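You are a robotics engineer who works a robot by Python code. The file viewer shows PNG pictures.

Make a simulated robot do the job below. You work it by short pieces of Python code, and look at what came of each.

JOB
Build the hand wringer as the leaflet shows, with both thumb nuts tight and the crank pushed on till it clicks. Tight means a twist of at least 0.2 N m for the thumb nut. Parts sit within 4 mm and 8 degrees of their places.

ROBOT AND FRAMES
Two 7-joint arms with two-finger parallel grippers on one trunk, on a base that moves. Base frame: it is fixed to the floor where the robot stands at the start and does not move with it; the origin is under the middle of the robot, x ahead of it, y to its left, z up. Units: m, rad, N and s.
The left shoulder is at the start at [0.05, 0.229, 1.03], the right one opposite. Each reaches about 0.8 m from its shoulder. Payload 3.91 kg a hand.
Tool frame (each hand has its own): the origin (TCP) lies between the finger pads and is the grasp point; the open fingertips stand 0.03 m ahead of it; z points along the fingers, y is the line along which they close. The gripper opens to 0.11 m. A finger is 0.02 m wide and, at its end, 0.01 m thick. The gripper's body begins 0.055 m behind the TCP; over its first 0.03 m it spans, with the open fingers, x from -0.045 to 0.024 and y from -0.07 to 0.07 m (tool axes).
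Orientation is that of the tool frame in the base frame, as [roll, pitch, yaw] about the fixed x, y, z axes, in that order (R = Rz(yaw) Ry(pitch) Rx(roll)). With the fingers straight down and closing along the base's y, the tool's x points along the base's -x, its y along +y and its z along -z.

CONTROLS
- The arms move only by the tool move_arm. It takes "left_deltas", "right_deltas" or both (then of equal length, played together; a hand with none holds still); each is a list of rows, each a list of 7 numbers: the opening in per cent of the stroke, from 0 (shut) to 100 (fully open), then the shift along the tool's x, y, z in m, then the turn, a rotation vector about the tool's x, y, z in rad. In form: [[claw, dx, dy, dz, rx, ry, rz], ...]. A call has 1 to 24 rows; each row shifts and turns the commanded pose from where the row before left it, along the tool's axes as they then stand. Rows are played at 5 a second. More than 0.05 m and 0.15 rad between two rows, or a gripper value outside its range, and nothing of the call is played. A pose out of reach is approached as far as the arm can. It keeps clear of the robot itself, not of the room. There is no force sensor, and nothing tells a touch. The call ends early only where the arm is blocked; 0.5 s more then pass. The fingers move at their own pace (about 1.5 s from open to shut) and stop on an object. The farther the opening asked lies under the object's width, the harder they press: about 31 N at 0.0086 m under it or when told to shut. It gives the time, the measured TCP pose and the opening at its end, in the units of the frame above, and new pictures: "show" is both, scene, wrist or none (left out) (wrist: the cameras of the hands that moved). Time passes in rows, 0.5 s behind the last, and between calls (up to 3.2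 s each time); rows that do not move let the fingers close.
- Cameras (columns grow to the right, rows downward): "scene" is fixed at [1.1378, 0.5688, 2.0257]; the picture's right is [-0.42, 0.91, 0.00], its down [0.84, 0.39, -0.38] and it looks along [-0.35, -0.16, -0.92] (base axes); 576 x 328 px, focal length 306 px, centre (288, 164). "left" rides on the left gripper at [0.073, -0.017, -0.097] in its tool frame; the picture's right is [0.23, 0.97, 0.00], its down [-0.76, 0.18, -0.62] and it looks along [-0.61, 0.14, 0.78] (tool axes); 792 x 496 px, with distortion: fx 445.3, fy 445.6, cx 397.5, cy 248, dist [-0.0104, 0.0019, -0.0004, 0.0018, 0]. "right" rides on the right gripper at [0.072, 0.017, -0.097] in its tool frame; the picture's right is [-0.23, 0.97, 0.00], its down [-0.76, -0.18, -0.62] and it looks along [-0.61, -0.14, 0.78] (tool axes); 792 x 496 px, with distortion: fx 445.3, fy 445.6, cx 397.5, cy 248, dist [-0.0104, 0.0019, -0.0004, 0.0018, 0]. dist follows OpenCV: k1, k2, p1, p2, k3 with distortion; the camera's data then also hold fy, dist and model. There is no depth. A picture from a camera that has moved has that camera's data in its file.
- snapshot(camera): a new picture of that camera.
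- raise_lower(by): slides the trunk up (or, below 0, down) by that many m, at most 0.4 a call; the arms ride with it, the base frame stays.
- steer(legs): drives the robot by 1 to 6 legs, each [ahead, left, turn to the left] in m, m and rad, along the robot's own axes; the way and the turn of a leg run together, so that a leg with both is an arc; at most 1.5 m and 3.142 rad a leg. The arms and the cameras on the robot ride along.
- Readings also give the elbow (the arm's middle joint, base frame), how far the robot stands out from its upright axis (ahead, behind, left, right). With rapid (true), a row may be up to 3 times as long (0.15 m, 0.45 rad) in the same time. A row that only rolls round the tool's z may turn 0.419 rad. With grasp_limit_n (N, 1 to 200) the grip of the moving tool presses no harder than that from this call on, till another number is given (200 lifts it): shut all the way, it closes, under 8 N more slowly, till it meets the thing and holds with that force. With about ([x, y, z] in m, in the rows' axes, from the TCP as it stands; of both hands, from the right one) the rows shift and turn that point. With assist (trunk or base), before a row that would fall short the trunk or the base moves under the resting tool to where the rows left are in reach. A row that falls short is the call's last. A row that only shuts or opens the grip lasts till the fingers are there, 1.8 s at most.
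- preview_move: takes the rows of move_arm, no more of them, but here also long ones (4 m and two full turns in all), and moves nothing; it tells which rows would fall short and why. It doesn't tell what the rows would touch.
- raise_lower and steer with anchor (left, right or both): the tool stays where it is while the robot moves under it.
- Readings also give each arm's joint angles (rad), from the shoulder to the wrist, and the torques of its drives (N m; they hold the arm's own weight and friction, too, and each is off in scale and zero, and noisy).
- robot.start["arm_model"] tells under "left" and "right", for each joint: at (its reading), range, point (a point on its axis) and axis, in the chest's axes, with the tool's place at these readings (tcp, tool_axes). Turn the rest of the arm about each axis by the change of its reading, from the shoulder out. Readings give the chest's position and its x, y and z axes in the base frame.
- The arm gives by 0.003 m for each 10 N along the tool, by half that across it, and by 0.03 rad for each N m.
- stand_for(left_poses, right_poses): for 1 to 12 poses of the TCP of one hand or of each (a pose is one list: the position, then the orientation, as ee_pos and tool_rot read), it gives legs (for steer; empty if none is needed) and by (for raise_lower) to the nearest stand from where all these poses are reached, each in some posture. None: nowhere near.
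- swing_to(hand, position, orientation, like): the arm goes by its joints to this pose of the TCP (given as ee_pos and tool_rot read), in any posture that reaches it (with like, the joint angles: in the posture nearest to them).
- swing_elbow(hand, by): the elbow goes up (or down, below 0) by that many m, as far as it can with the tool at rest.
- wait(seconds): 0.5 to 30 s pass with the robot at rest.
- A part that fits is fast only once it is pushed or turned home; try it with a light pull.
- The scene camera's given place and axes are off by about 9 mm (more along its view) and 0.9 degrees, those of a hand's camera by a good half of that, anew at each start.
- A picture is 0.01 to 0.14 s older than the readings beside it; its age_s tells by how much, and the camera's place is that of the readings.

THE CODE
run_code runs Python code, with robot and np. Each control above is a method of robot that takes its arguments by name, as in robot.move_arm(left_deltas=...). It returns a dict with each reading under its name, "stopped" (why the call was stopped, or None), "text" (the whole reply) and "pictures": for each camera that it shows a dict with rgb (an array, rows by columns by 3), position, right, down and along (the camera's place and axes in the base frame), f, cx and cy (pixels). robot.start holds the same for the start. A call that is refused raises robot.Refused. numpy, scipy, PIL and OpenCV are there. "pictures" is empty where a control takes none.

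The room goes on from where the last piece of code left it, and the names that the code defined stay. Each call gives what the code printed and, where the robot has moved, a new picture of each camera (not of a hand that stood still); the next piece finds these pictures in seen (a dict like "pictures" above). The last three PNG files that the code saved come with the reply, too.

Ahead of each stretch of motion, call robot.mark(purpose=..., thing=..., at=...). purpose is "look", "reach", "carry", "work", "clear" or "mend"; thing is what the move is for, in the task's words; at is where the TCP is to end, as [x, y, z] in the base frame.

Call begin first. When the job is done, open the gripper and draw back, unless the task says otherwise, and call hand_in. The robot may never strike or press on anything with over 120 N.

Request:
begin()

```text
The code runs in /workdir/runs/start0.
clock: 0.0
left_ee_pos: [0.3246, 0.4241, 1.1921]
left_tool_rot: [3.14, 0.003, -3.14]
left_finger_gap: 0.1099
left_joint angles: [0.037, 2.299, 0.41, 1.428, 2.309, -2.005, 0.175]
left_joint torques: [4.61, 7.79, 3.85, -3.18, 0.07, 0.1, 0.01]
left_elbow: [0.0616, 0.4558, 1.2448]
right_ee_pos: [0.4163, 0.013, 1.1648]
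right_tool_rot: [-3.14, 0.001, 3.141]
right_finger_gap: 0.1099
right_joint angles: [2.211, 0.056, -1.417, 1.065, 2.086, -2.011, 1.176]
right_joint torques: [11.96, 3.3, 3.61, -1.77, 0.07, -0.03, 0.04]
right_elbow: [0.2972, -0.2266, 1.2189]
trunk travel left (down, up): [-0.25, 0.253]
robot x, y, heading: [-0.0001, 0.0007, 0.004]
stands out: [0.461, 0.295, 0.524, 0.295]
chest position: [-0.001, 0.0012, 1.0304]
chest axes: [[1.0, 0.0, 0.0], [0.0, 1.0, 0.0], [0.0, 0.0, 1.0]]
at 0 s; pictures: scene, right, left
```

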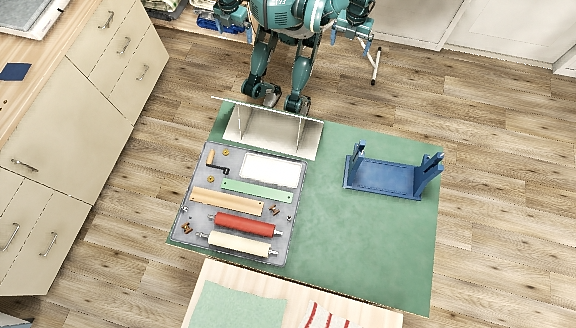

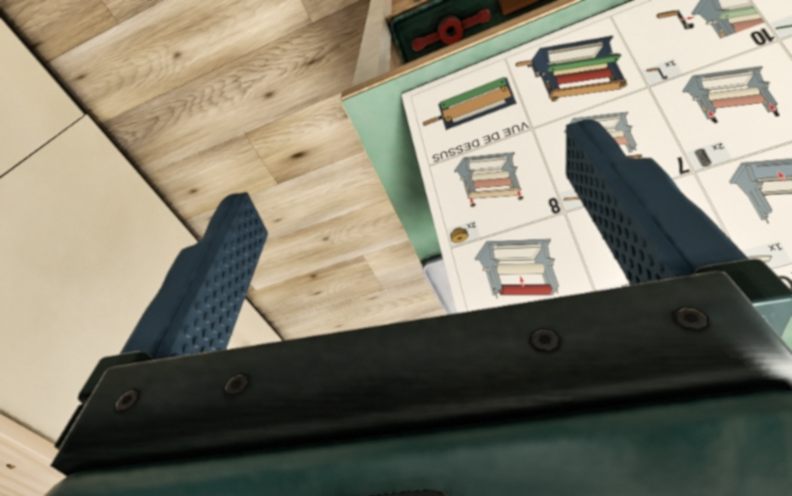

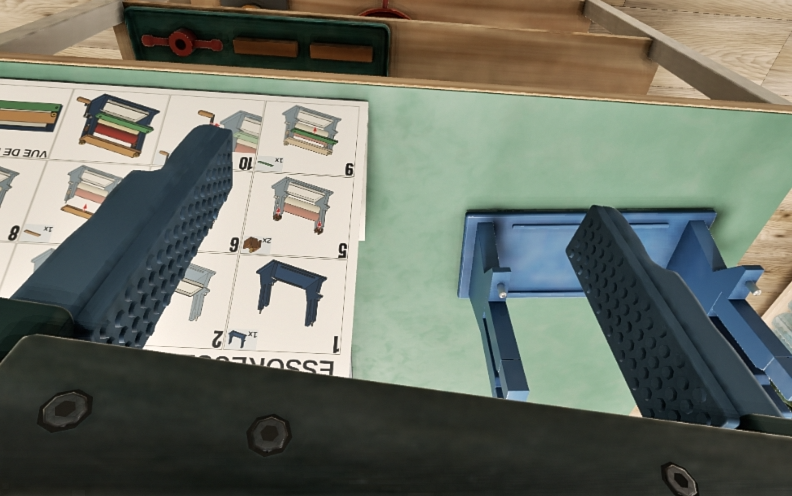

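```python
import numpy as np, cv2, os
from PIL import Image
print(robot.start.keys())
for k,v in robot.start['pictures'].items():
    print(k, {a:(b if a!='rgb' else b.shape) for a,b in v.items()})
print(robot.start['arm_model'])
print(robot.start['text'])
P=robot.start['pictures']
def save(img,name,scale=1,box=None,rot=0):
    im=img
    if box is not None:
        im=im[box[1]:box[3],box[0]:box[2]]
    if rot: im=np.rot90(im,rot)
    im=cv2.resize(np.ascontiguousarray(im),None,fx=scale,fy=scale,interpolation=cv2.INTER_CUBIC)
    Image.fromarray(im).save(name)
save(P['scene']['rgb'],'a.png',4,(150,70,460,328))
save(P['left']['rgb'],'b.png',3.5,(0,60,400,400),2)
save(P['right']['rgb'],'c.png',3.5,(390,0,792,330),2)
print(os.getcwd(), os.listdir('.'))
```

```text
dict_keys(['stopped', 'text', 'clock', 'left_ee_pos', 'left_tool_rot', 'left_finger_gap', 'left_joint angles', 'left_joint torques', 'left_elbow', 'right_ee_pos', 'right_tool_rot', 'right_finger_gap', 'right_joint angles', 'right_joint torques', 'right_elbow', 'trunk travel left (down, up)', 'robot x, y, heading', 'stands out', 'chest position', 'chest axes', 'pictures', 'arm_model'])
scene {'position': array([1.1378, 0.5688, 2.0257]), 'right': array([-0.4169,  0.909 ,  0.    ]), 'down': array([ 0.8402,  0.3853, -0.3815]), 'along': array([-0.3468, -0.159 , -0.9244]), 'f': 306.2, 'cx': 288.0, 'cy': 164.0, 'age_s': 0.048, 'rgb': (328, 576, 3)}
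right {'position': array([0.3452, 0.0294, 1.2621]), 'right': array([0.2272, 0.9738, 0.0016]), 'down': array([ 0.7616, -0.1787,  0.6229]), 'along': array([ 0.6069, -0.1403, -0.7823]), 'f': 445.3, 'cx': 397.5, 'cy': 248.0, 'fy': 445.6, 'dist': array([-0.0104,  0.0019, -0.0004,  0.0018,  0.    ]), 'model': 'radial', 'age_s': 0.045, 'rgb': (496, 792, 3)}
left {'position': array([0.2525, 0.4065, 1.2881]), 'right': array([-2.287e-01,  9.734e-01,  8.000e-04]), 'down': array([0.7618, 0.1785, 0.6228]), 'along': array([ 0.6062,  0.143 , -0.7824]), 'f': 445.3, 'cx': 397.5, 'cy': 248.0, 'fy': 445.6, 'dist': array([-0.0104,  0.0019, -0.0004,  0.0018,  0.    ]), 'model': 'radial', 'age_s': 0.031, 'rgb': (496, 792, 3)}
{'left': {'at': [0.03595, 2.29773, 0.41068, 1.42733, 2.30855, -2.00591, 0.17471], 'range': [[-1.15192, 2.96706], [-0.40143, 2.56563], [-2.56563, 2.56563], [0.03491, 2.51327], [-2.86234, 2.86234], [-2.00713, 2.00713], [-3.00197, 3.00197]], 'point': [[0.05, 0.1646, 0.0], [0.05, 0.229, 0.0], [0.0478, 0.2985, 0.0618], [0.0607, 0.4553, 0.2125], [0.1433, 0.4559, 0.2653], [0.3255, 0.4241, 0.3515], [0.3255, 0.4241, 0.2965]], 'axis': [[0.0, -1.0, 0.0], [0.9994, 0.0, 0.036], [0.0239, -0.7472, -0.6642], [0.4237, 0.6094, -0.6702], [-0.8928, 0.1558, -0.4227], [-0.1716, -0.9852, -0.0007], [-0.0015, -0.0004, 1.0]], 'slides': [False, False, False, False, False, False, False], 'tcp': [0.3257, 0.4242, 0.1615], 'tool_axes': [[-1.0, -0.0022, -0.0015], [-0.0022, 1.0, 0.0004], [0.0015, 0.0004, -1.0]]}, 'right': {'at': [2.21063, 0.05637, -1.41791, 1.06395, 2.08584, -2.0101, 1.17583], 'range': [[-1.15192, 2.96706], [-0.40143, 2.56563], [-2.56563, 2.56563], [0.03491, 2.51327], [-2.86234, 2.86234], [-2.00713, 2.00713], [-3.00197, 3.00197]], 'point': [[0.05, -0.1646, 0.0], [0.05, -0.229, 0.0], [0.1245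, -0.2342, 0.0554], [0.2973, -0.2267, 0.1879], [0.3452, -0.1571, 0.2377], [0.4163, 0.0133, 0.3244], [0.4163, 0.0133, 0.2694]], 'axis': [[0.0, -1.0, 0.0], [0.5971, 0.0, -0.8022], [0.8009, -0.0564, 0.5962], [-0.597, -0.152, 0.7877], [0.3483, 0.8354, 0.4253], [0.923, -0.3849, 0.0], [0.0, 0.0, -1.0]], 'slides': [False, False, False, False, False, False, False], 'tcp': [0.4163, 0.0133, 0.1344], 'tool_axes': [[-1.0, 0.0, 0.0], [0.0, 1.0, 0.0], [0.0, 0.0, -1.0]]}}
clock: 0.0
left_ee_pos: [0.3246, 0.4241, 1.1921]
left_tool_rot: [3.14, 0.003, -3.14]
left_finger_gap: 0.1099
left_joint angles: [0.037, 2.299, 0.41, 1.428, 2.309, -2.005, 0.175]
left_joint torques: [4.61, 7.79, 3.85, -3.18, 0.07, 0.1, 0.01]
left_elbow: [0.0616, 0.4558, 1.2448]
right_ee_pos: [0.4163, 0.013, 1.1648]
right_tool_rot: [-3.14, 0.001, 3.141]
right_finger_gap: 0.1099
right_joint angles: [2.211, 0.056, -1.417, 1.065, 2.086, -2.011, 1.176]
right_joint torques: [11.96, 3.3, 3.61, -1.77, 0.07, -0.03, 0.04]
right_elbow: [0.2972, -0.2266, 1.2189]
trunk travel left (down, up): [-0.25, 0.253]
robot x, y, heading: [-0.0001, 0.0007, 0.004]
stands out: [0.461, 0.295, 0.524, 0.295]
chest position: [-0.001, 0.0012, 1.0304]
chest axes: [[1.0, 0.0, 0.0], [0.0, 1.0, 0.0], [0.0, 0.0, 1.0]]
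/workdir/runs/start0 ['now.json', '.link', '.new', 'a.png', '.mark', 'c.png', '.shown', 'printed.txt', 'pics', 'b.png']
at 0 s; pictures: a.png, b.png, c.png
```

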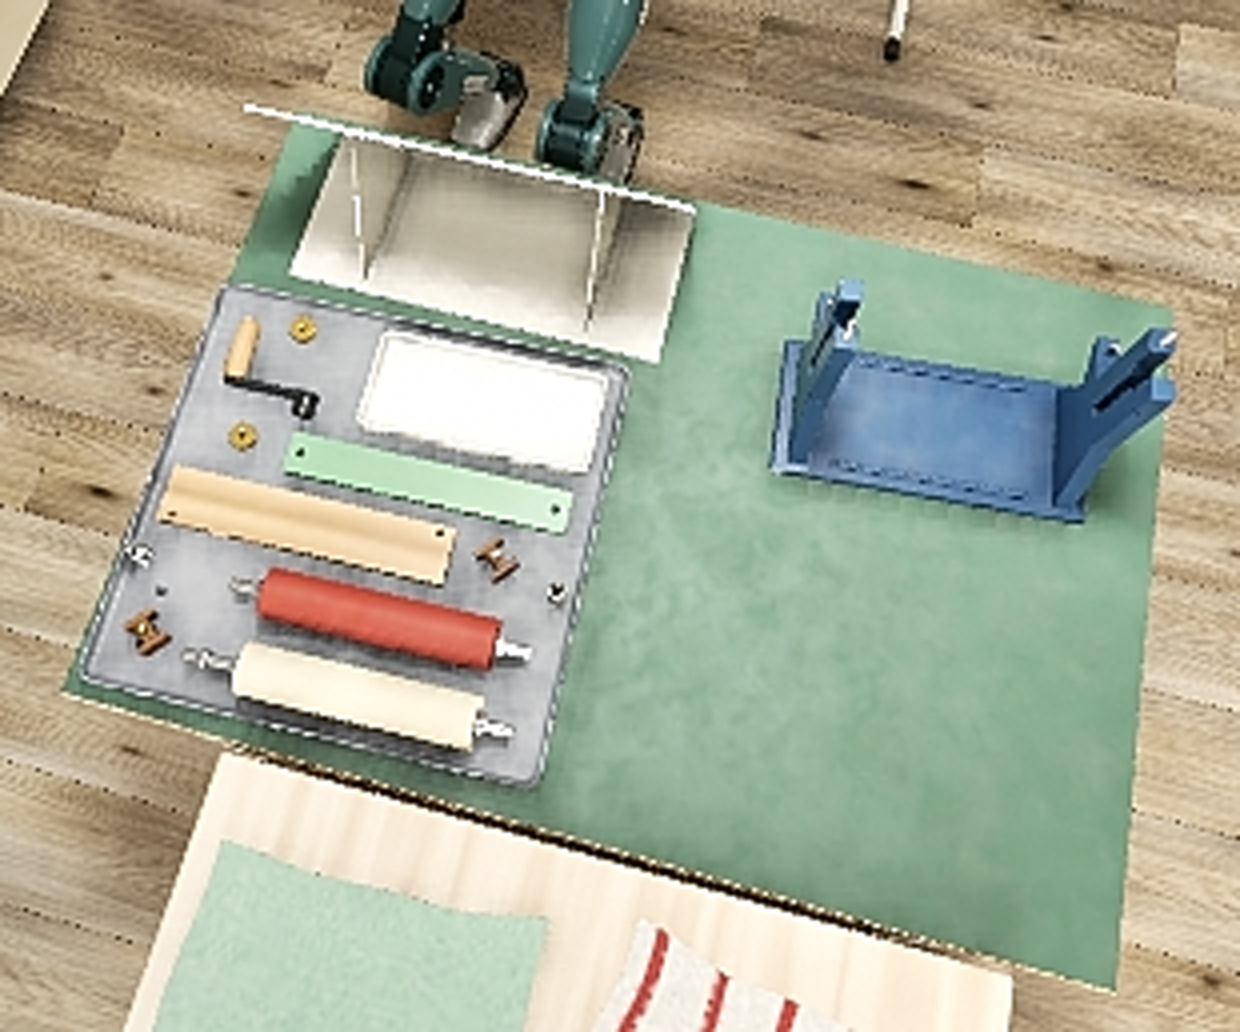

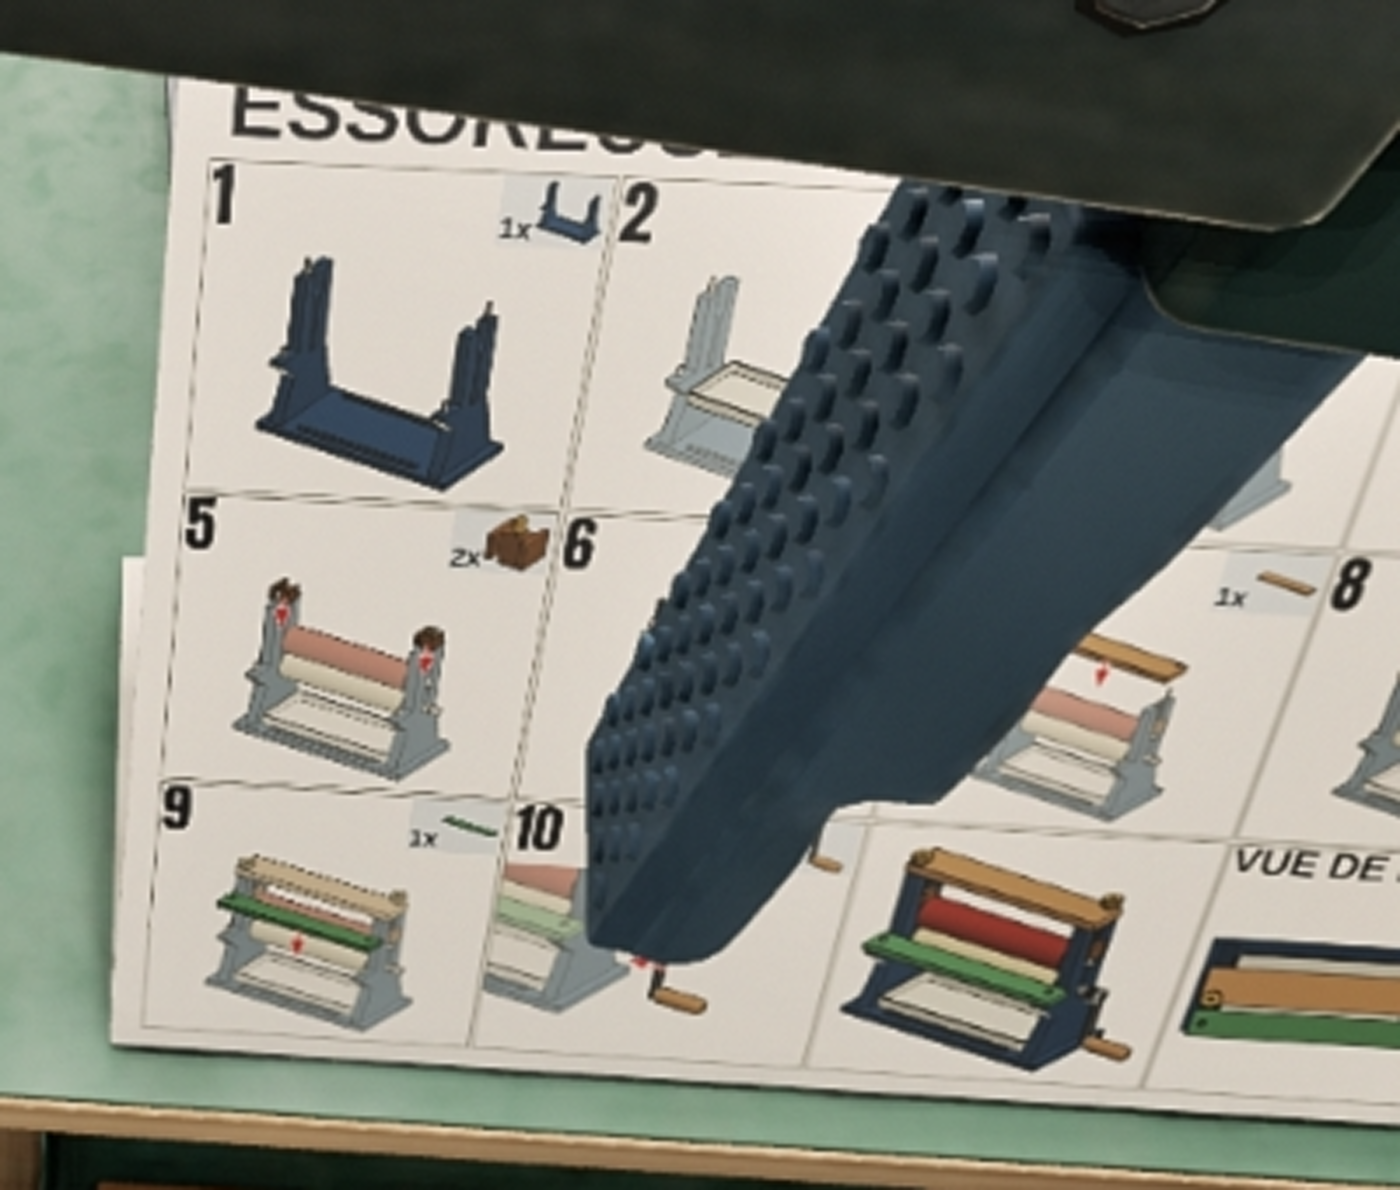

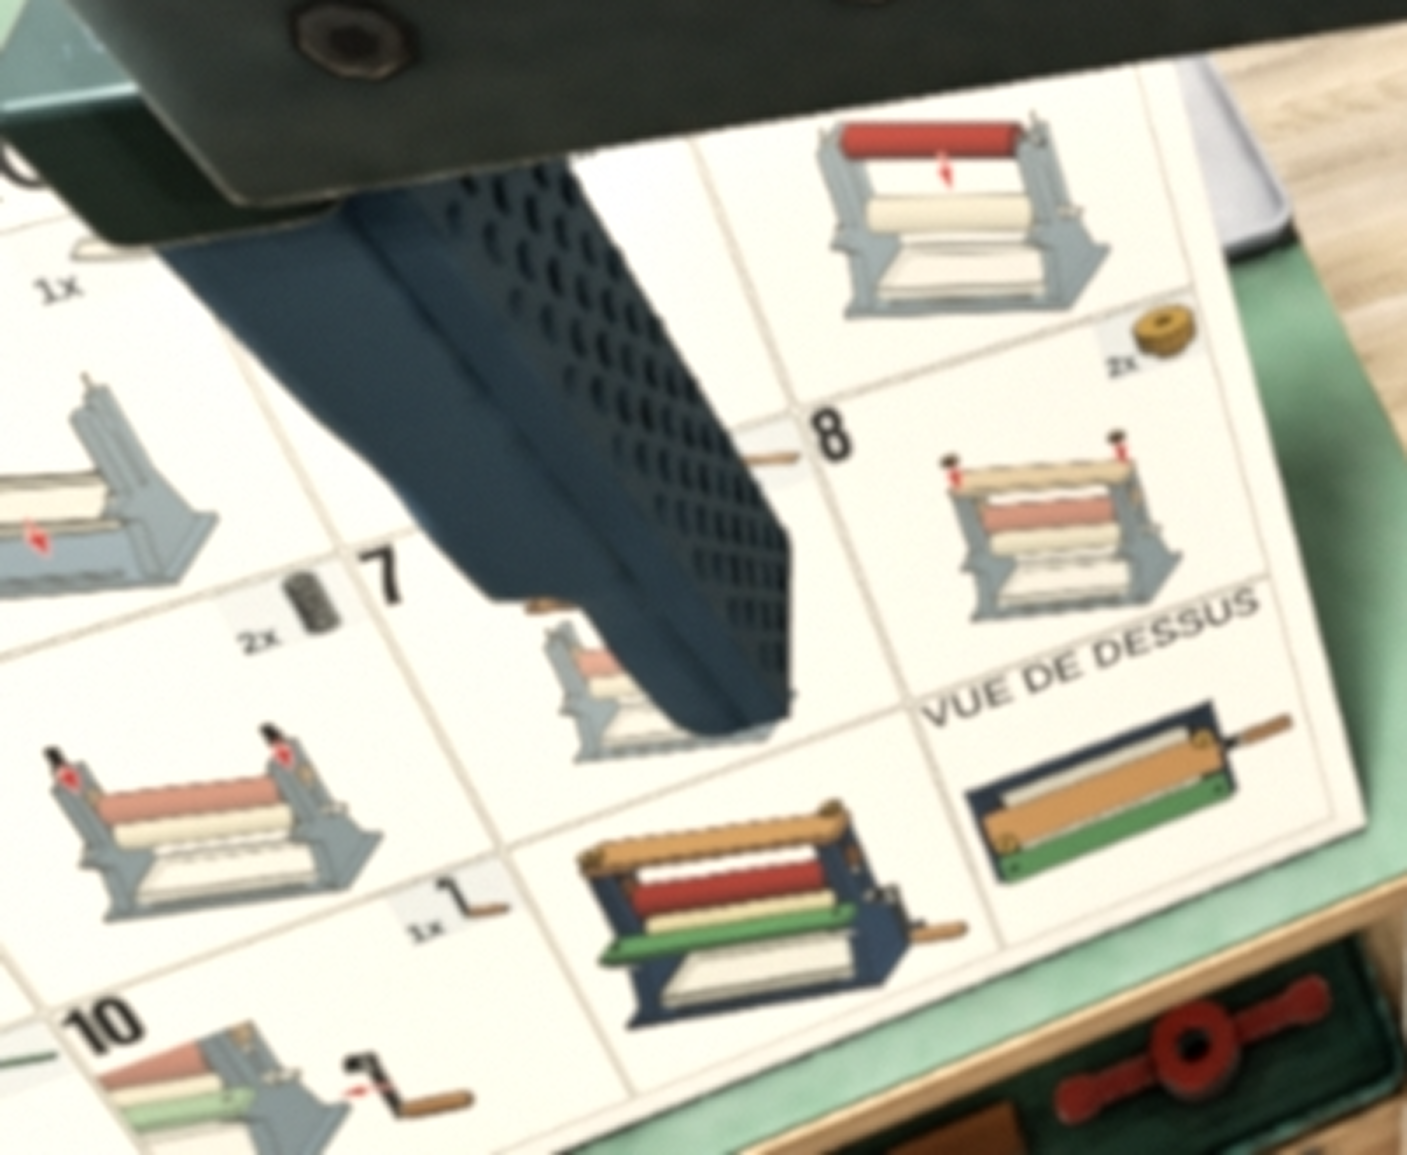

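```python
from scipy.spatial.transform import Rotation as Rot
from scipy.optimize import least_squares
np.set_printoptions(precision=4,suppress=True,linewidth=160)
def camR(c): return np.array([c['right'],c['down'],c['along']],float)
def Kof(c): return np.array([[c['f'],0,c['cx']],[0,c.get('fy',c['f']),c['cy']],[0,0,1.]])
def ray(c,uv):
    p=np.array(uv,float).reshape(1,1,2)
    n=cv2.undistortPoints(p,Kof(c),np.array(c.get('dist',np.zeros(5)),float)).ravel()
    d=camR(c).T@np.array([n[0],n[1],1.]); return np.array(c['position'],float),d/np.linalg.norm(d)
def proj(c,X):
    X=np.atleast_2d(np.array(X,float)); Y=(X-c['position'])@camR(c).T
    uv,_=cv2.projectPoints(Y.reshape(-1,1,3),np.zeros(3),np.zeros(3),Kof(c),np.array(c.get('dist',np.zeros(5)),float))
    return uv.reshape(-1,2)
def onz(c,uv,z):
    o,d=ray(c,uv); return o+d*(z-o[2])/d[2]
def tri(obs):
    A=np.zeros((3,3));b=np.zeros(3);rs=[]
    for c,uv in obs:
        o,d=ray(c,uv);M=np.eye(3)-np.outer(d,d);A+=M;b+=M@o;rs.append((o,M))
    X=np.linalg.solve(A,b)
    return X,np.array([np.linalg.norm(M@(X-o)) for o,M in rs])
S0,L0,R0=P['scene'],P['left'],P['right']
def grid(img,name,box,scale,step=10,rot=False):
    x0,y0,x1,y1=box
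    im=cv2.resize(np.ascontiguousarray(img[y0:y1,x0:x1]),None,fx=scale,fy=scale,interpolation=cv2.INTER_CUBIC)
    for x in range((x0//step+1)*step,x1,step):
        X=int((x-x0+0.5)*scale); cv2.line(im,(X,0),(X,8),(255,0,0),1); cv2.putText(im,str(x),(X-12,20),cv2.FONT_HERSHEY_SIMPLEX,0.4,(255,0,0),1)
    for y in range((y0//step+1)*step,y1,step):
        Y=int((y-y0+0.5)*scale); cv2.line(im,(0,Y),(8,Y),(255,0,0),1); cv2.putText(im,str(y),(10,Y+4),cv2.FONT_HERSHEY_SIMPLEX,0.4,(255,0,0),1)
    if name: Image.fromarray(im).save(name)
    return im
# scene (from 4x crop at 150,70)
def s4(x,y): return (150+(x+.5)/4-.5,70+(y+.5)/4-.5)
print('table near right corner',tri([(S0,s4(293,124)),(R0,(342,97))]))
print('frame base near right',tri([(S0,s4(784,340)),(L0,(466,210))]))
print('frame base far right',tri([(S0,s4(772,468)),(L0,(458,295))]))
print('frame base near left',onz(L0,(717,210),0.8))
grid(L0['rgb'],'a.png',(440,180,792,430),4,20)
grid(S0['rgb'],'b.png',(335,130,455,210),11,5)
grid(S0['rgb'],'c.png',(160,130,320,275),8,10)
```

```text
table near right corner (array([ 0.5007, -0.0684,  0.779 ]), array([0.0001, 0.0001]))
frame base near right (array([0.5397, 0.5667, 0.8133]), array([0.0026, 0.0026]))
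frame base far right (array([0.6834, 0.6046, 0.8163]), array([0.0045, 0.0045]))
frame base near left [0.4729 0.8899 0.8   ]
at 0 s; pictures: a.png, b.png, c.png
```

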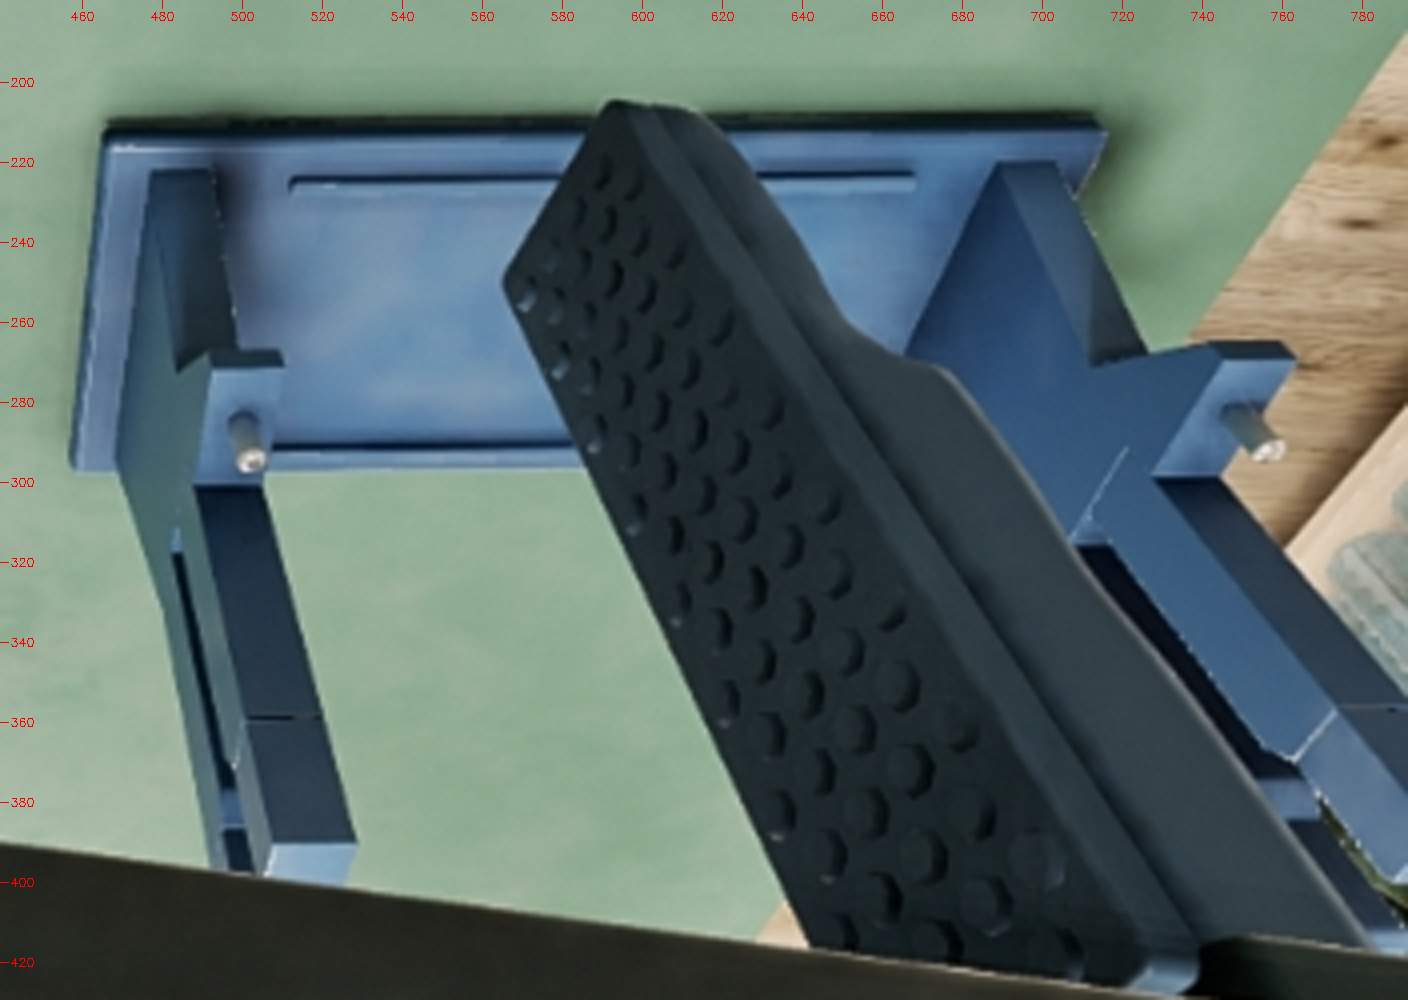

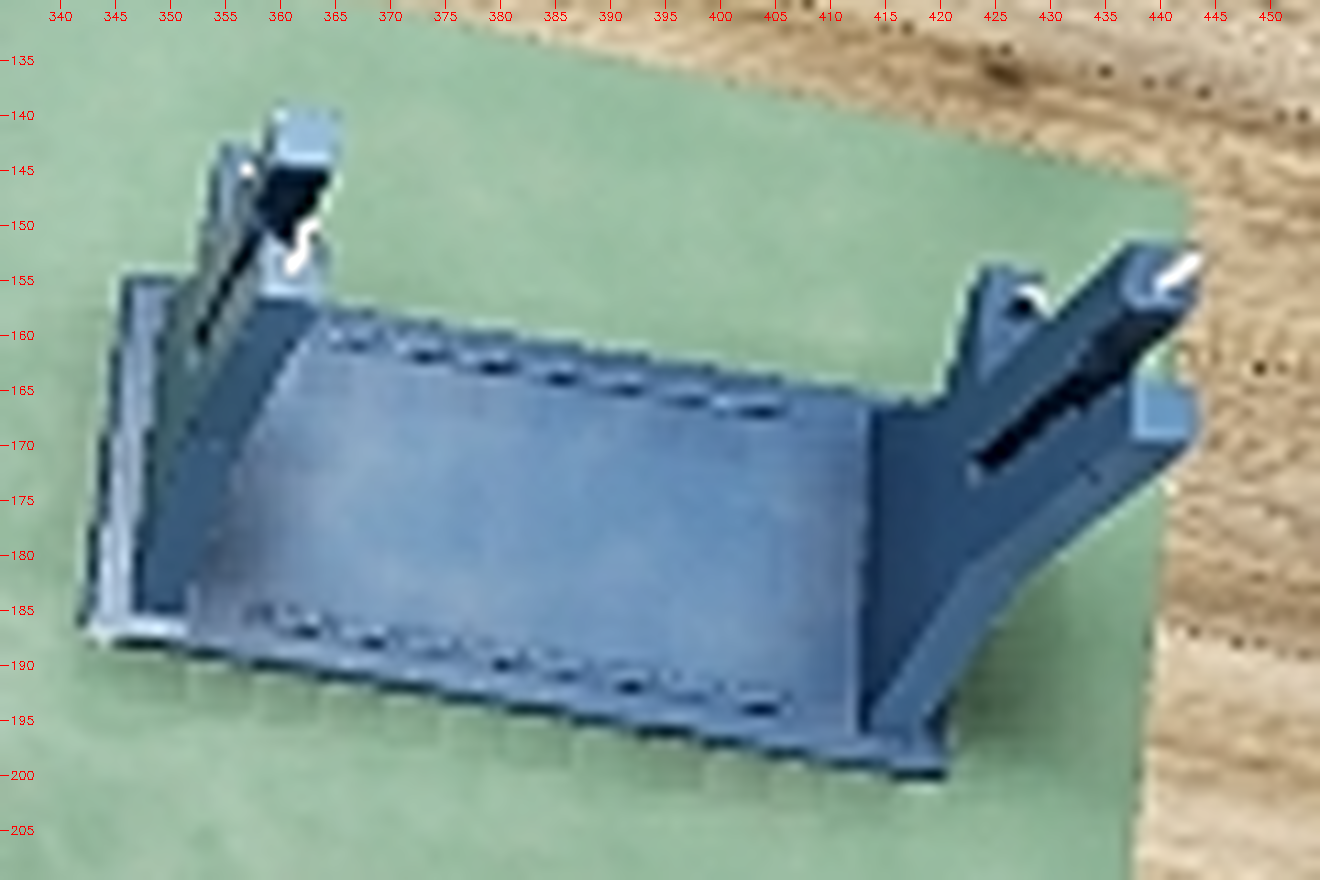

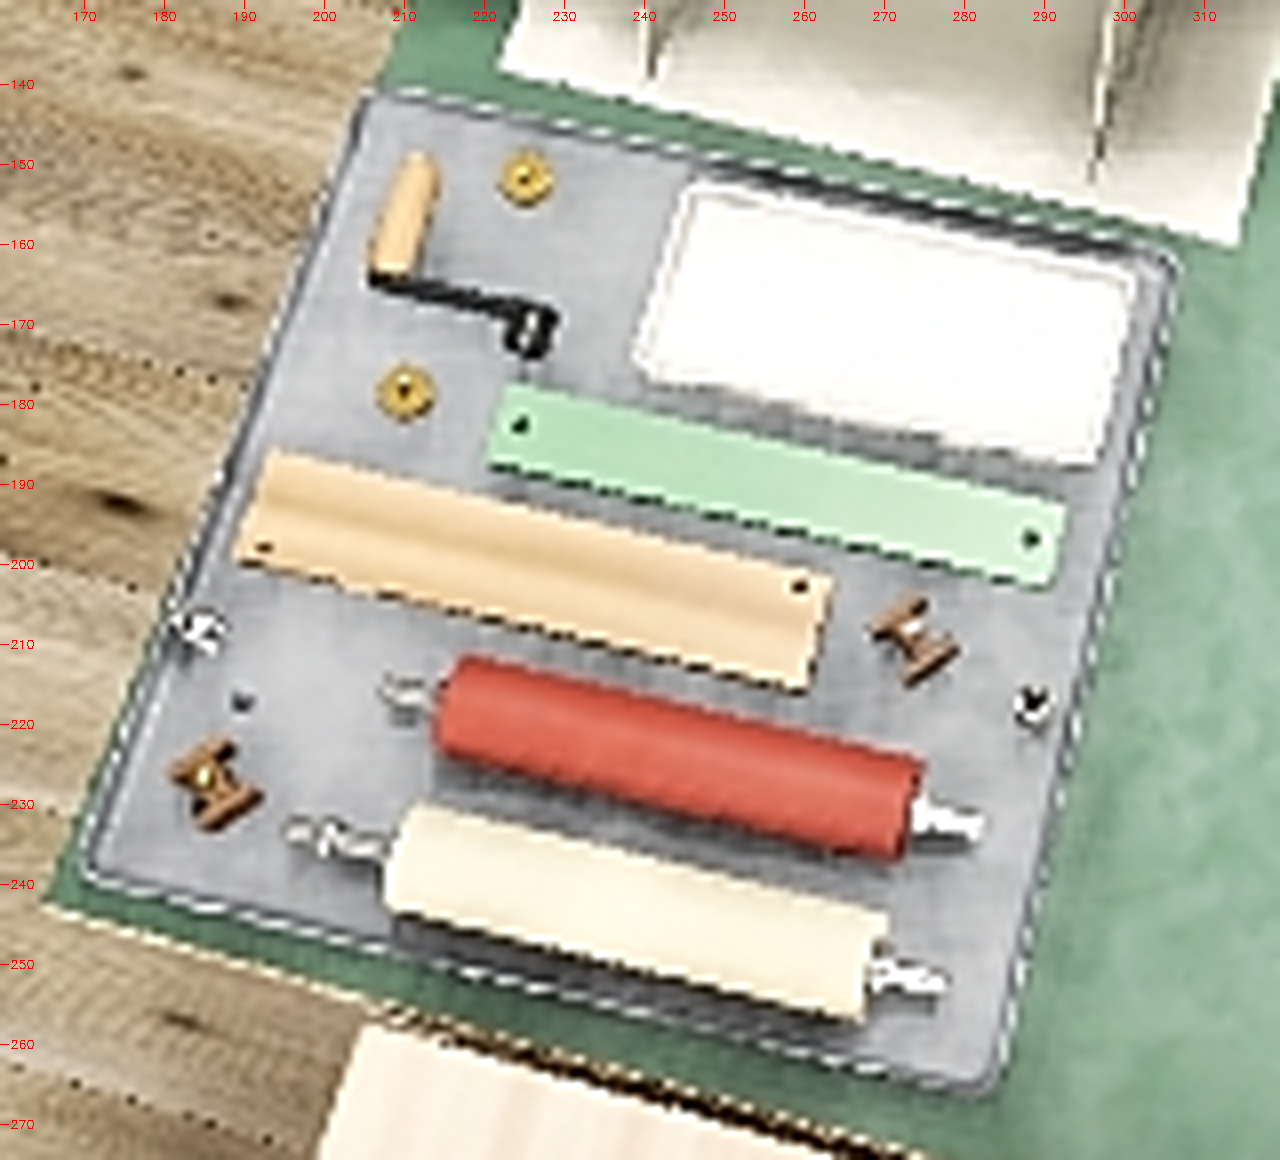

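```python
zt=0.79
pts={'tab NR':(222.5,101),'tab NL':(442.5,147),'tab FL':(428.7,317),'tab FR':(165,243),
'tray NR':(205,141),'tray NL':(307,162),'tray FL':(284,266),'tray FR':(169.5,239),
'stand FR':(222,138),'stand FL':(314.5,160)}
for k,v in pts.items(): print(k,onz(S0,v,zt))
pts={'nut1':(225,151.5,.81),'nut2':(210,178.5,.81),'crank hub':(226,171,.805),'crank h0':(208.5,163,.805),'crank h1':(212,149,.805),
'drip c':(270,170,.81),'drip NR':(245.5,152,.81),'drip NL':(302,163,.81),'drip FL':(296,188,.81),'drip FR':(238.5,176,.81),
'green h1':(224.5,182.5,.8),'green h2':(288.3,196.7,.8),'wood h1':(192.5,198,.805),'wood h2':(259.5,202.7,.805),
'red e1':(207,215.5,.82),'red e2':(282,233,.82),'white e1':(195,233,.82),'white e2':(277.5,252.5,.82),
'blk1':(186,227,.81),'blk2':(273.5,209.5,.81),'spr1':(184,208,.81),'spr2':(288.5,218,.81),'dot':(189.7,217.3,.8)}
for k,v in pts.items(): print(k,onz(S0,v[:2],v[2]))
print('floor things')
for k,v in {'cab corner':(168,57),'cab2':(128,140),'cab3':(47,294),'wall cab':(444,50),'leg':(373,84),'wc2':(576,80)}.items(): print(k,onz(S0,v,0))
print('leaflet top',onz(S0,(211,96.5),1.05),onz(S0,(323.5,122.5),1.05))
print('leaf bottom',onz(L0,(369,101),zt),onz(R0,(402,93),zt))
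save(S0['rgb'],'a.png',2.5)
```

```text
tab NR [ 0.5089 -0.0633  0.79  ]
tab NL [0.3117 0.9495 0.79  ]
tab FL [1.0064 1.0688 0.79  ]
tab FR [1.183  0.0557 0.79  ]
tray NR [ 0.7282 -0.0304  0.79  ]
tray NL [0.6309 0.4279 0.79  ]
tray FL [1.0656 0.5188 0.79  ]
tray FR [1.1625 0.0633 0.79  ]
stand FR [0.683  0.0318 0.79  ]
stand FL [0.6085 0.4541 0.79  ]
nut1 [0.7428 0.0849 0.81  ]
nut2 [0.8788 0.0886 0.81  ]
crank hub [0.8197 0.1315 0.805 ]
crank h0 [0.8187 0.0448 0.805 ]
crank h1 [0.7544 0.025  0.805 ]
drip c [0.7388 0.3015 0.81  ]
drip NR [0.7076 0.1674 0.81  ]
drip NL [0.6524 0.4125 0.81  ]
drip FL [0.766 0.435 0.81 ]
drip FR [0.8188 0.1924 0.81  ]
green h1 [0.8667 0.1493 0.8   ]
green h2 [0.8108 0.4203 0.8   ]
wood h1 [0.9819 0.0641 0.805 ]
wood h2 [0.8845 0.3242 0.805 ]
red e1 [1.0217 0.1606 0.82  ]
red e2 [0.9596 0.4614 0.82  ]
white e1 [1.101  0.1532 0.82  ]
white e2 [1.0333 0.477  0.82  ]
blk1 [1.0953 0.1051 0.81  ]
blk2 [0.8872 0.3894 0.81  ]
spr1 [1.0329 0.0568 0.81  ]
spr2 [0.8935 0.459  0.81  ]
dot [1.0553 0.0941 0.8   ]
floor things
cab corner [-0.0837 -1.0953  0.    ]
cab2 [ 0.6966 -0.9353  0.    ]
cab3 [ 1.7681 -0.7567  0.    ]
wall cab [-1.12    0.9848  0.    ]
leg [-0.5374  0.5508  0.    ]
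wc2 [-1.2578  2.0274  0.    ]
leaflet top [0.6418 0.0201 1.05  ] [0.5687 0.4505 1.05  ]
leaf bottom [0.4387 0.4173 0.79  ] [ 0.5078 -0.0029  0.79  ]
at 0 s; pictures: a.png
```

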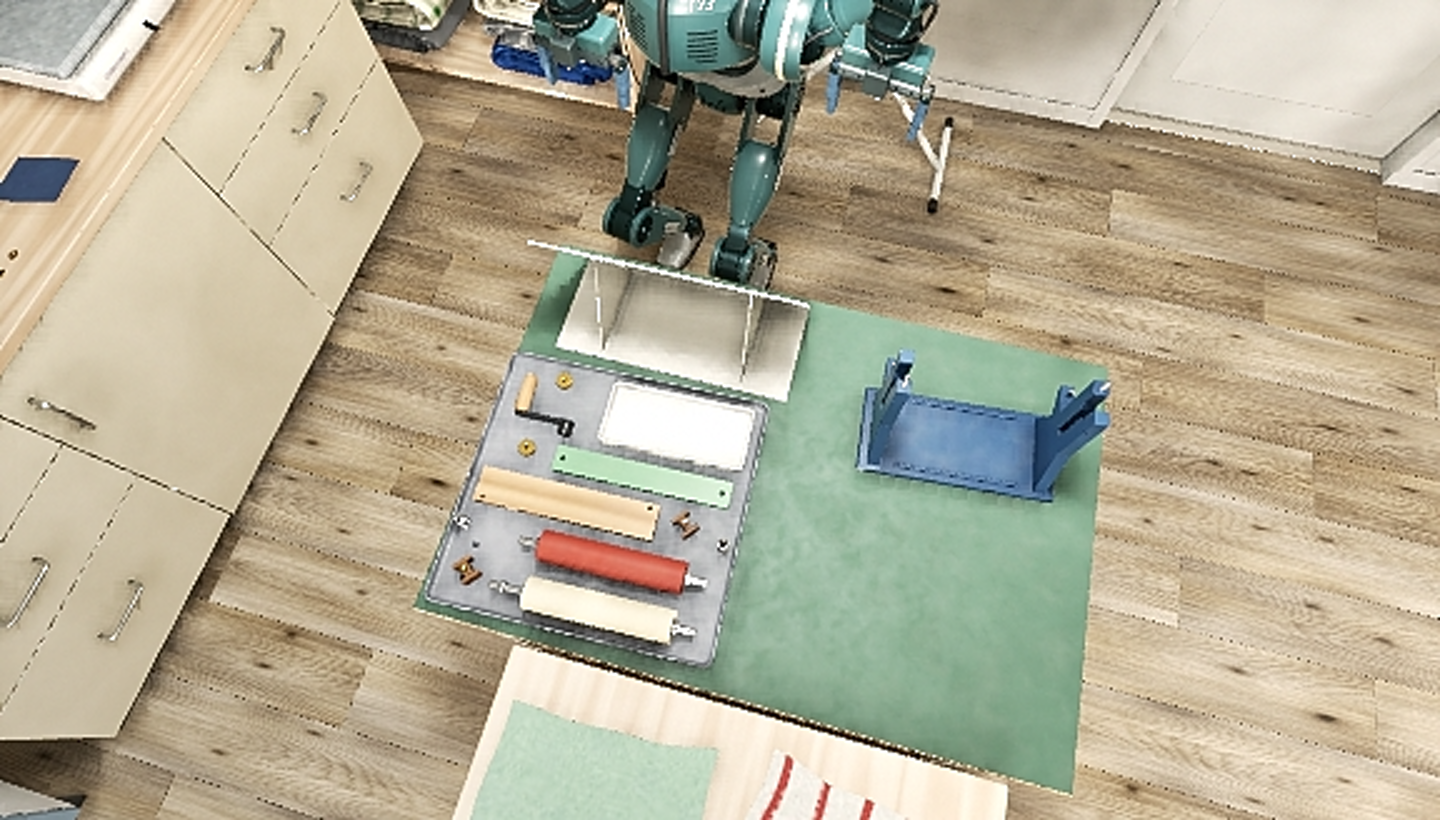

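```python
TH=0.185; TO=np.array([0.505,-0.066,0])
RT=Rot.from_euler('z',TH).as_matrix()
def T2W(p): return TO+RT@np.array(p,float)
def W2T(p): return (np.array(p,float)-TO)@RT
def Rz(a): return Rot.from_euler('z',a).as_matrix()
def movedcam(c,x,y,h):
    d=dict(c);R=Rz(h);d['position']=R@c['position']+[x,y,0]
    for k in('right','down','along'): d[k]=R@c[k]
    return d
leaf=np.array([[0.4387,0.4173,0.79],[0.5078,-0.0029,0.79],[0.648,0.03,1.07],[0.578,0.452,1.07]])
ims=[]
for (x,y,h) in [(0,-0.27,0.0),(0,-0.3,0.1),(-0.0,-0.4,0.25),(0.0,-0.2,-0.1)]:
    c=movedcam(L0,x,y,h);im=L0['rgb'].copy()
    uv=proj(c,leaf);cv2.polylines(im,[uv.astype(np.int32)],True,(255,0,0),2);ims.append(im)
save(np.vstack([np.hstack(ims[:2]),np.hstack(ims[2:])]),'a.png',0.8)
print(W2T([0,0,0]))
import inspect
print([a for a in dir(robot) if not a.startswith('_')])
r=robot.stand_for(right_poses=[list(T2W([0.627,0.28,0.82]))+[np.pi,0,np.pi+TH+np.pi/2]]);print(r['text'])
```

```text
[-0.4842  0.1578  0.    ]
['Refused', 'start']
legs: None
by: None
at 0 s; pictures: scene, a.png
```

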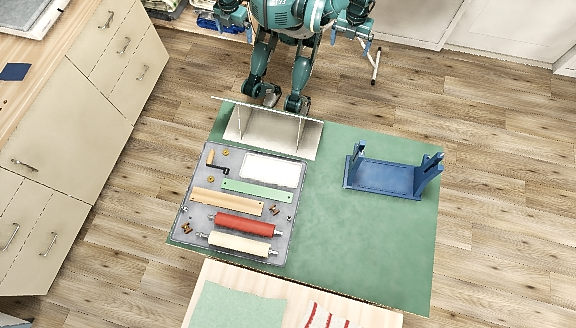

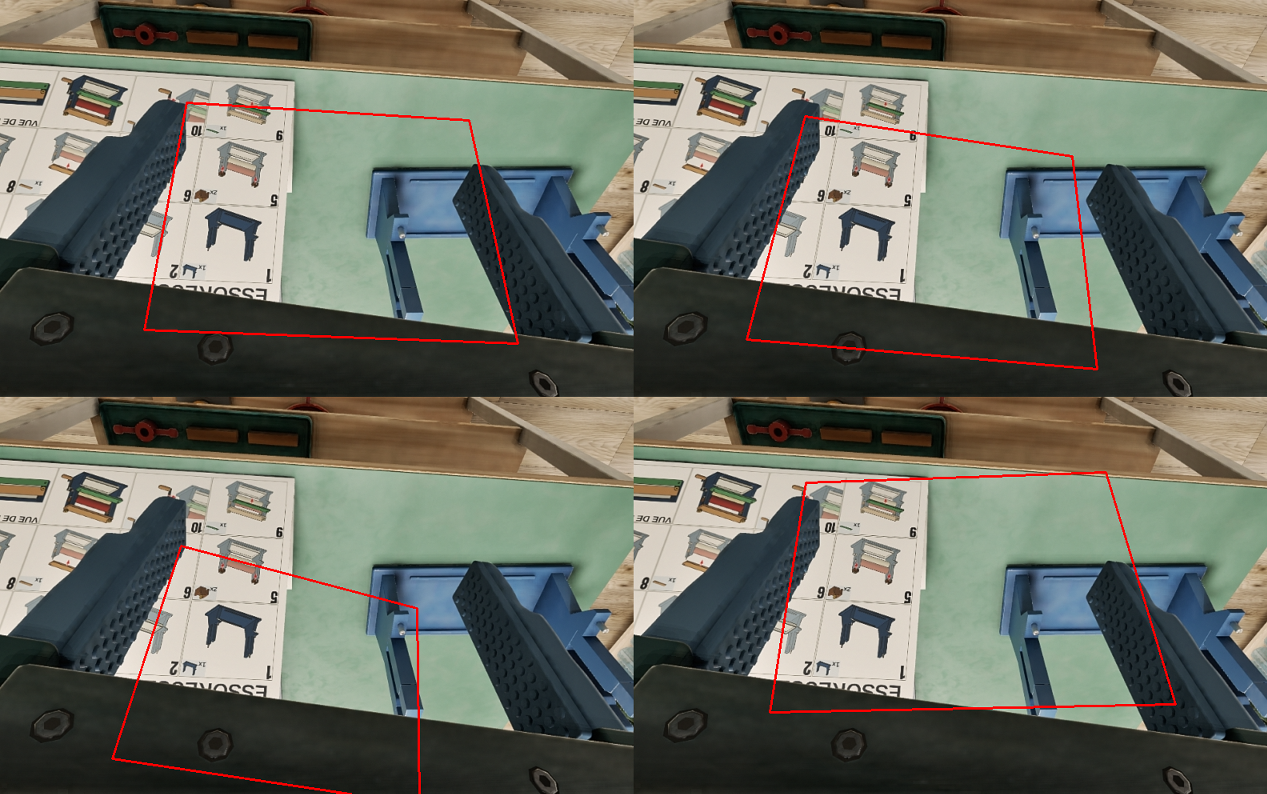

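```python
LOG=[]  # all pictures with poses
ST={k:v for k,v in robot.start.items()}
def upd(r):
    for k,v in r.items():
        if k not in('pictures',): ST[k]=v
    if r.get('stopped'): print('STOPPED:',r['stopped'])
    return r
def pose(h):
    return np.array(ST[h+'_ee_pos'],float),Rot.from_euler('xyz',ST[h+'_tool_rot']).as_matrix()
IM={}
def snap(cam,name=None):
    r=upd(robot.snapshot(camera=cam));c=dict(r['pictures'][cam]);c['cam']=cam
    if cam!='scene':
        c['tp'],c['tR']=pose(cam);c['gap']=ST[cam+'_finger_gap']
    if name: IM[name]=c
    return c
for n,c,h in(('L0',L0,'left'),('R0',R0,'right')):
    c['cam']=h;c['tp'],c['tR']=pose(h);c['gap']=0.11;IM[n]=c
robot.mark(purpose='reach',thing='parts tray (way round the table, reading the leaflet on the way)',at=[0.32,0.13,1.19])
r=upd(robot.steer(legs=[[0,-0.29,0]]));print(r['text'])
L1=snap('left','L1')
print(robot.snapshot(camera='left')['text'])
save(L1['rgb'],'a.png',3.5,(180,100,660,430),2)
```

```text
clock: 3.0
left_ee_pos: [0.3242, 0.1364, 1.1931]
left_tool_rot: [3.141, 0.001, -3.134]
left_finger_gap: 0.1099
left_joint angles: [0.037, 2.299, 0.41, 1.428, 2.309, -2.005, 0.175]
left_joint torques: [4.63, 7.55, 3.97, -3.08, 0.05, 0.09, -0.02]
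left_elbow: [0.0602, 0.1662, 1.2422]
right_ee_pos: [0.4169, -0.2742, 1.165]
right_tool_rot: [3.14, 0.0, -3.138]
right_finger_gap: 0.1099
right_joint angles: [2.211, 0.058, -1.417, 1.065, 2.086, -2.009, 1.176]
right_joint torques: [12.02, 2.91, 3.68, -1.78, 0.06, -0.07, 0.04]
right_elbow: [0.2977, -0.512, 1.2177]
trunk travel left (down, up): [-0.25, 0.253]
robot x, y, heading: [0.001, -0.2869, 0.002]
stands out: [0.461, 0.295, 0.524, 0.295]
chest position: [0.0003, -0.288, 1.0306]
chest axes: [[1.0, 0.003, 0.0], [-0.003, 1.0, 0.0004], [0.0, -0.0004, 1.0]]
taken
at 3 s; pictures: scene, right, left, a.png
```

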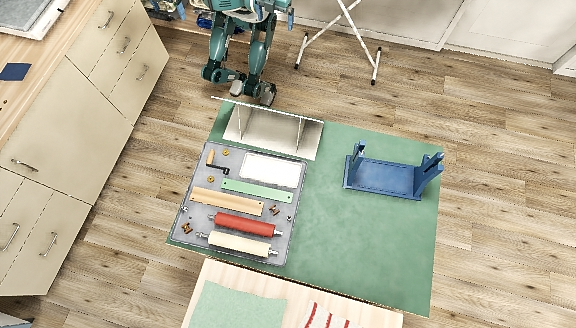

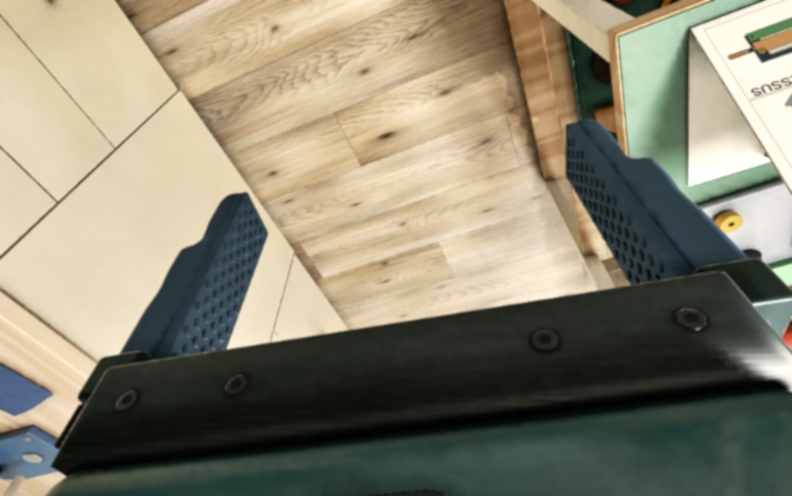

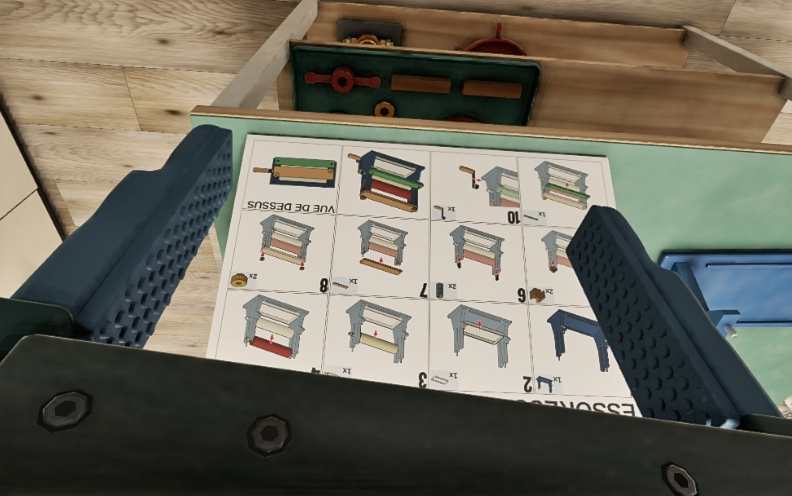

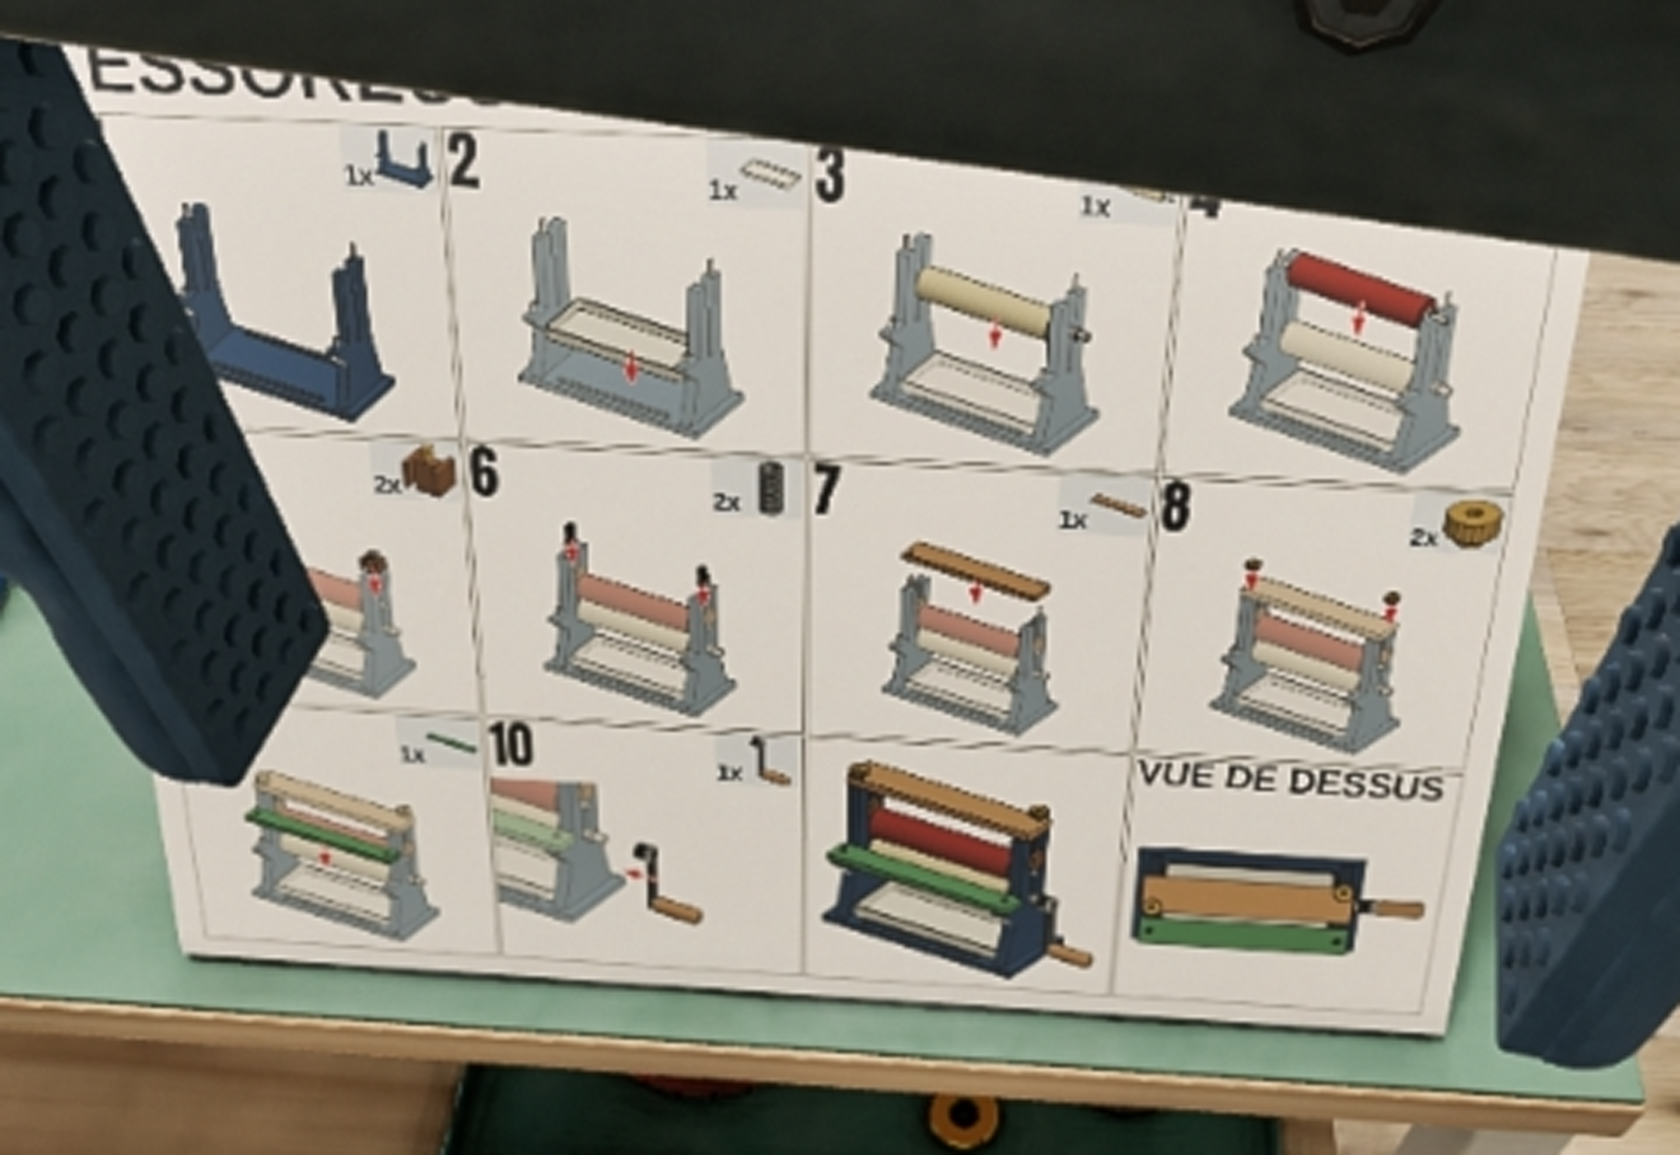

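```python
def c35(x,y): return (660-(x+.5)/3.5-.5,430-(y+.5)/3.5-.5)
def b35(x,y): return (400-(x+.5)/3.5-.5,400-(y+.5)/3.5-.5)
print('leaf BL',tri([(L1,c35(186,955)),(L0,b35(111,1044))]))
print('grid 1/2 top',tri([(L1,c35(441,127)),(L0,b35(620,178))]))
print('grid 9/10 top',tri([(L1,c35(486,716)),(L0,b35(513,799))]))
print('grid 10/11 bot',tri([(L1,c35(804,973)),(L0,b35(805,1066))]))
print('frame NR base corner',tri([(L1,(663,255)),(L0,(466.5,215.5))]))
print('pin R',tri([(L1,(733,332)),(L0,(502.3,294.3))]))
print('table corner',tri([(L1,(192,113)),(R0,(342,98))]))
src=np.float32([c35(441,127),c35(1160,477),c35(1113,994),c35(497,954)])
W=420
dst=np.float32([[W,0],[3*W,W*0.85],[3*W,3*W*0.85],[W,3*W*0.85]])
H=cv2.getPerspectiveTransform(src,dst)
avg=np.mean([snap('left')['rgb'].astype(float) for i in range(4)],0).astype(np.uint8)
H2=np.diag([2,2,1.])@H
rect=cv2.warpPerspective(avg,H2,(8*W,int(6*W*0.85)),flags=cv2.INTER_CUBIC)
h=int(2*W*.85)
save(rect,'a.png',1,(4*W,2*h,8*W,3*h));save(rect,'b.png',1,(0,2*h,4*W,3*h));save(rect,'c.png',0.8,(2*W,0,8*W,2*h))
```

```text
leaf BL (array([0.4328, 0.4155, 0.8084]), array([0.0005, 0.0005]))
grid 1/2 top (array([0.5838, 0.3297, 1.0438]), array([0.0003, 0.0003]))
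grid 9/10 top (array([0.4975, 0.315 , 0.8915]), array([0.0004, 0.0004]))
grid 10/11 bot (array([0.47  , 0.2083, 0.8181]), array([0.0004, 0.0004]))
frame NR base corner (array([0.5502, 0.5685, 0.8107]), array([0.0004, 0.0004]))
pin R (array([0.5536, 0.5932, 0.9441]), array([0.0013, 0.0013]))
table corner (array([ 0.4962, -0.0651,  0.797 ]), array([0.0002, 0.0002]))
at 3 s; pictures: a.png, b.png
```

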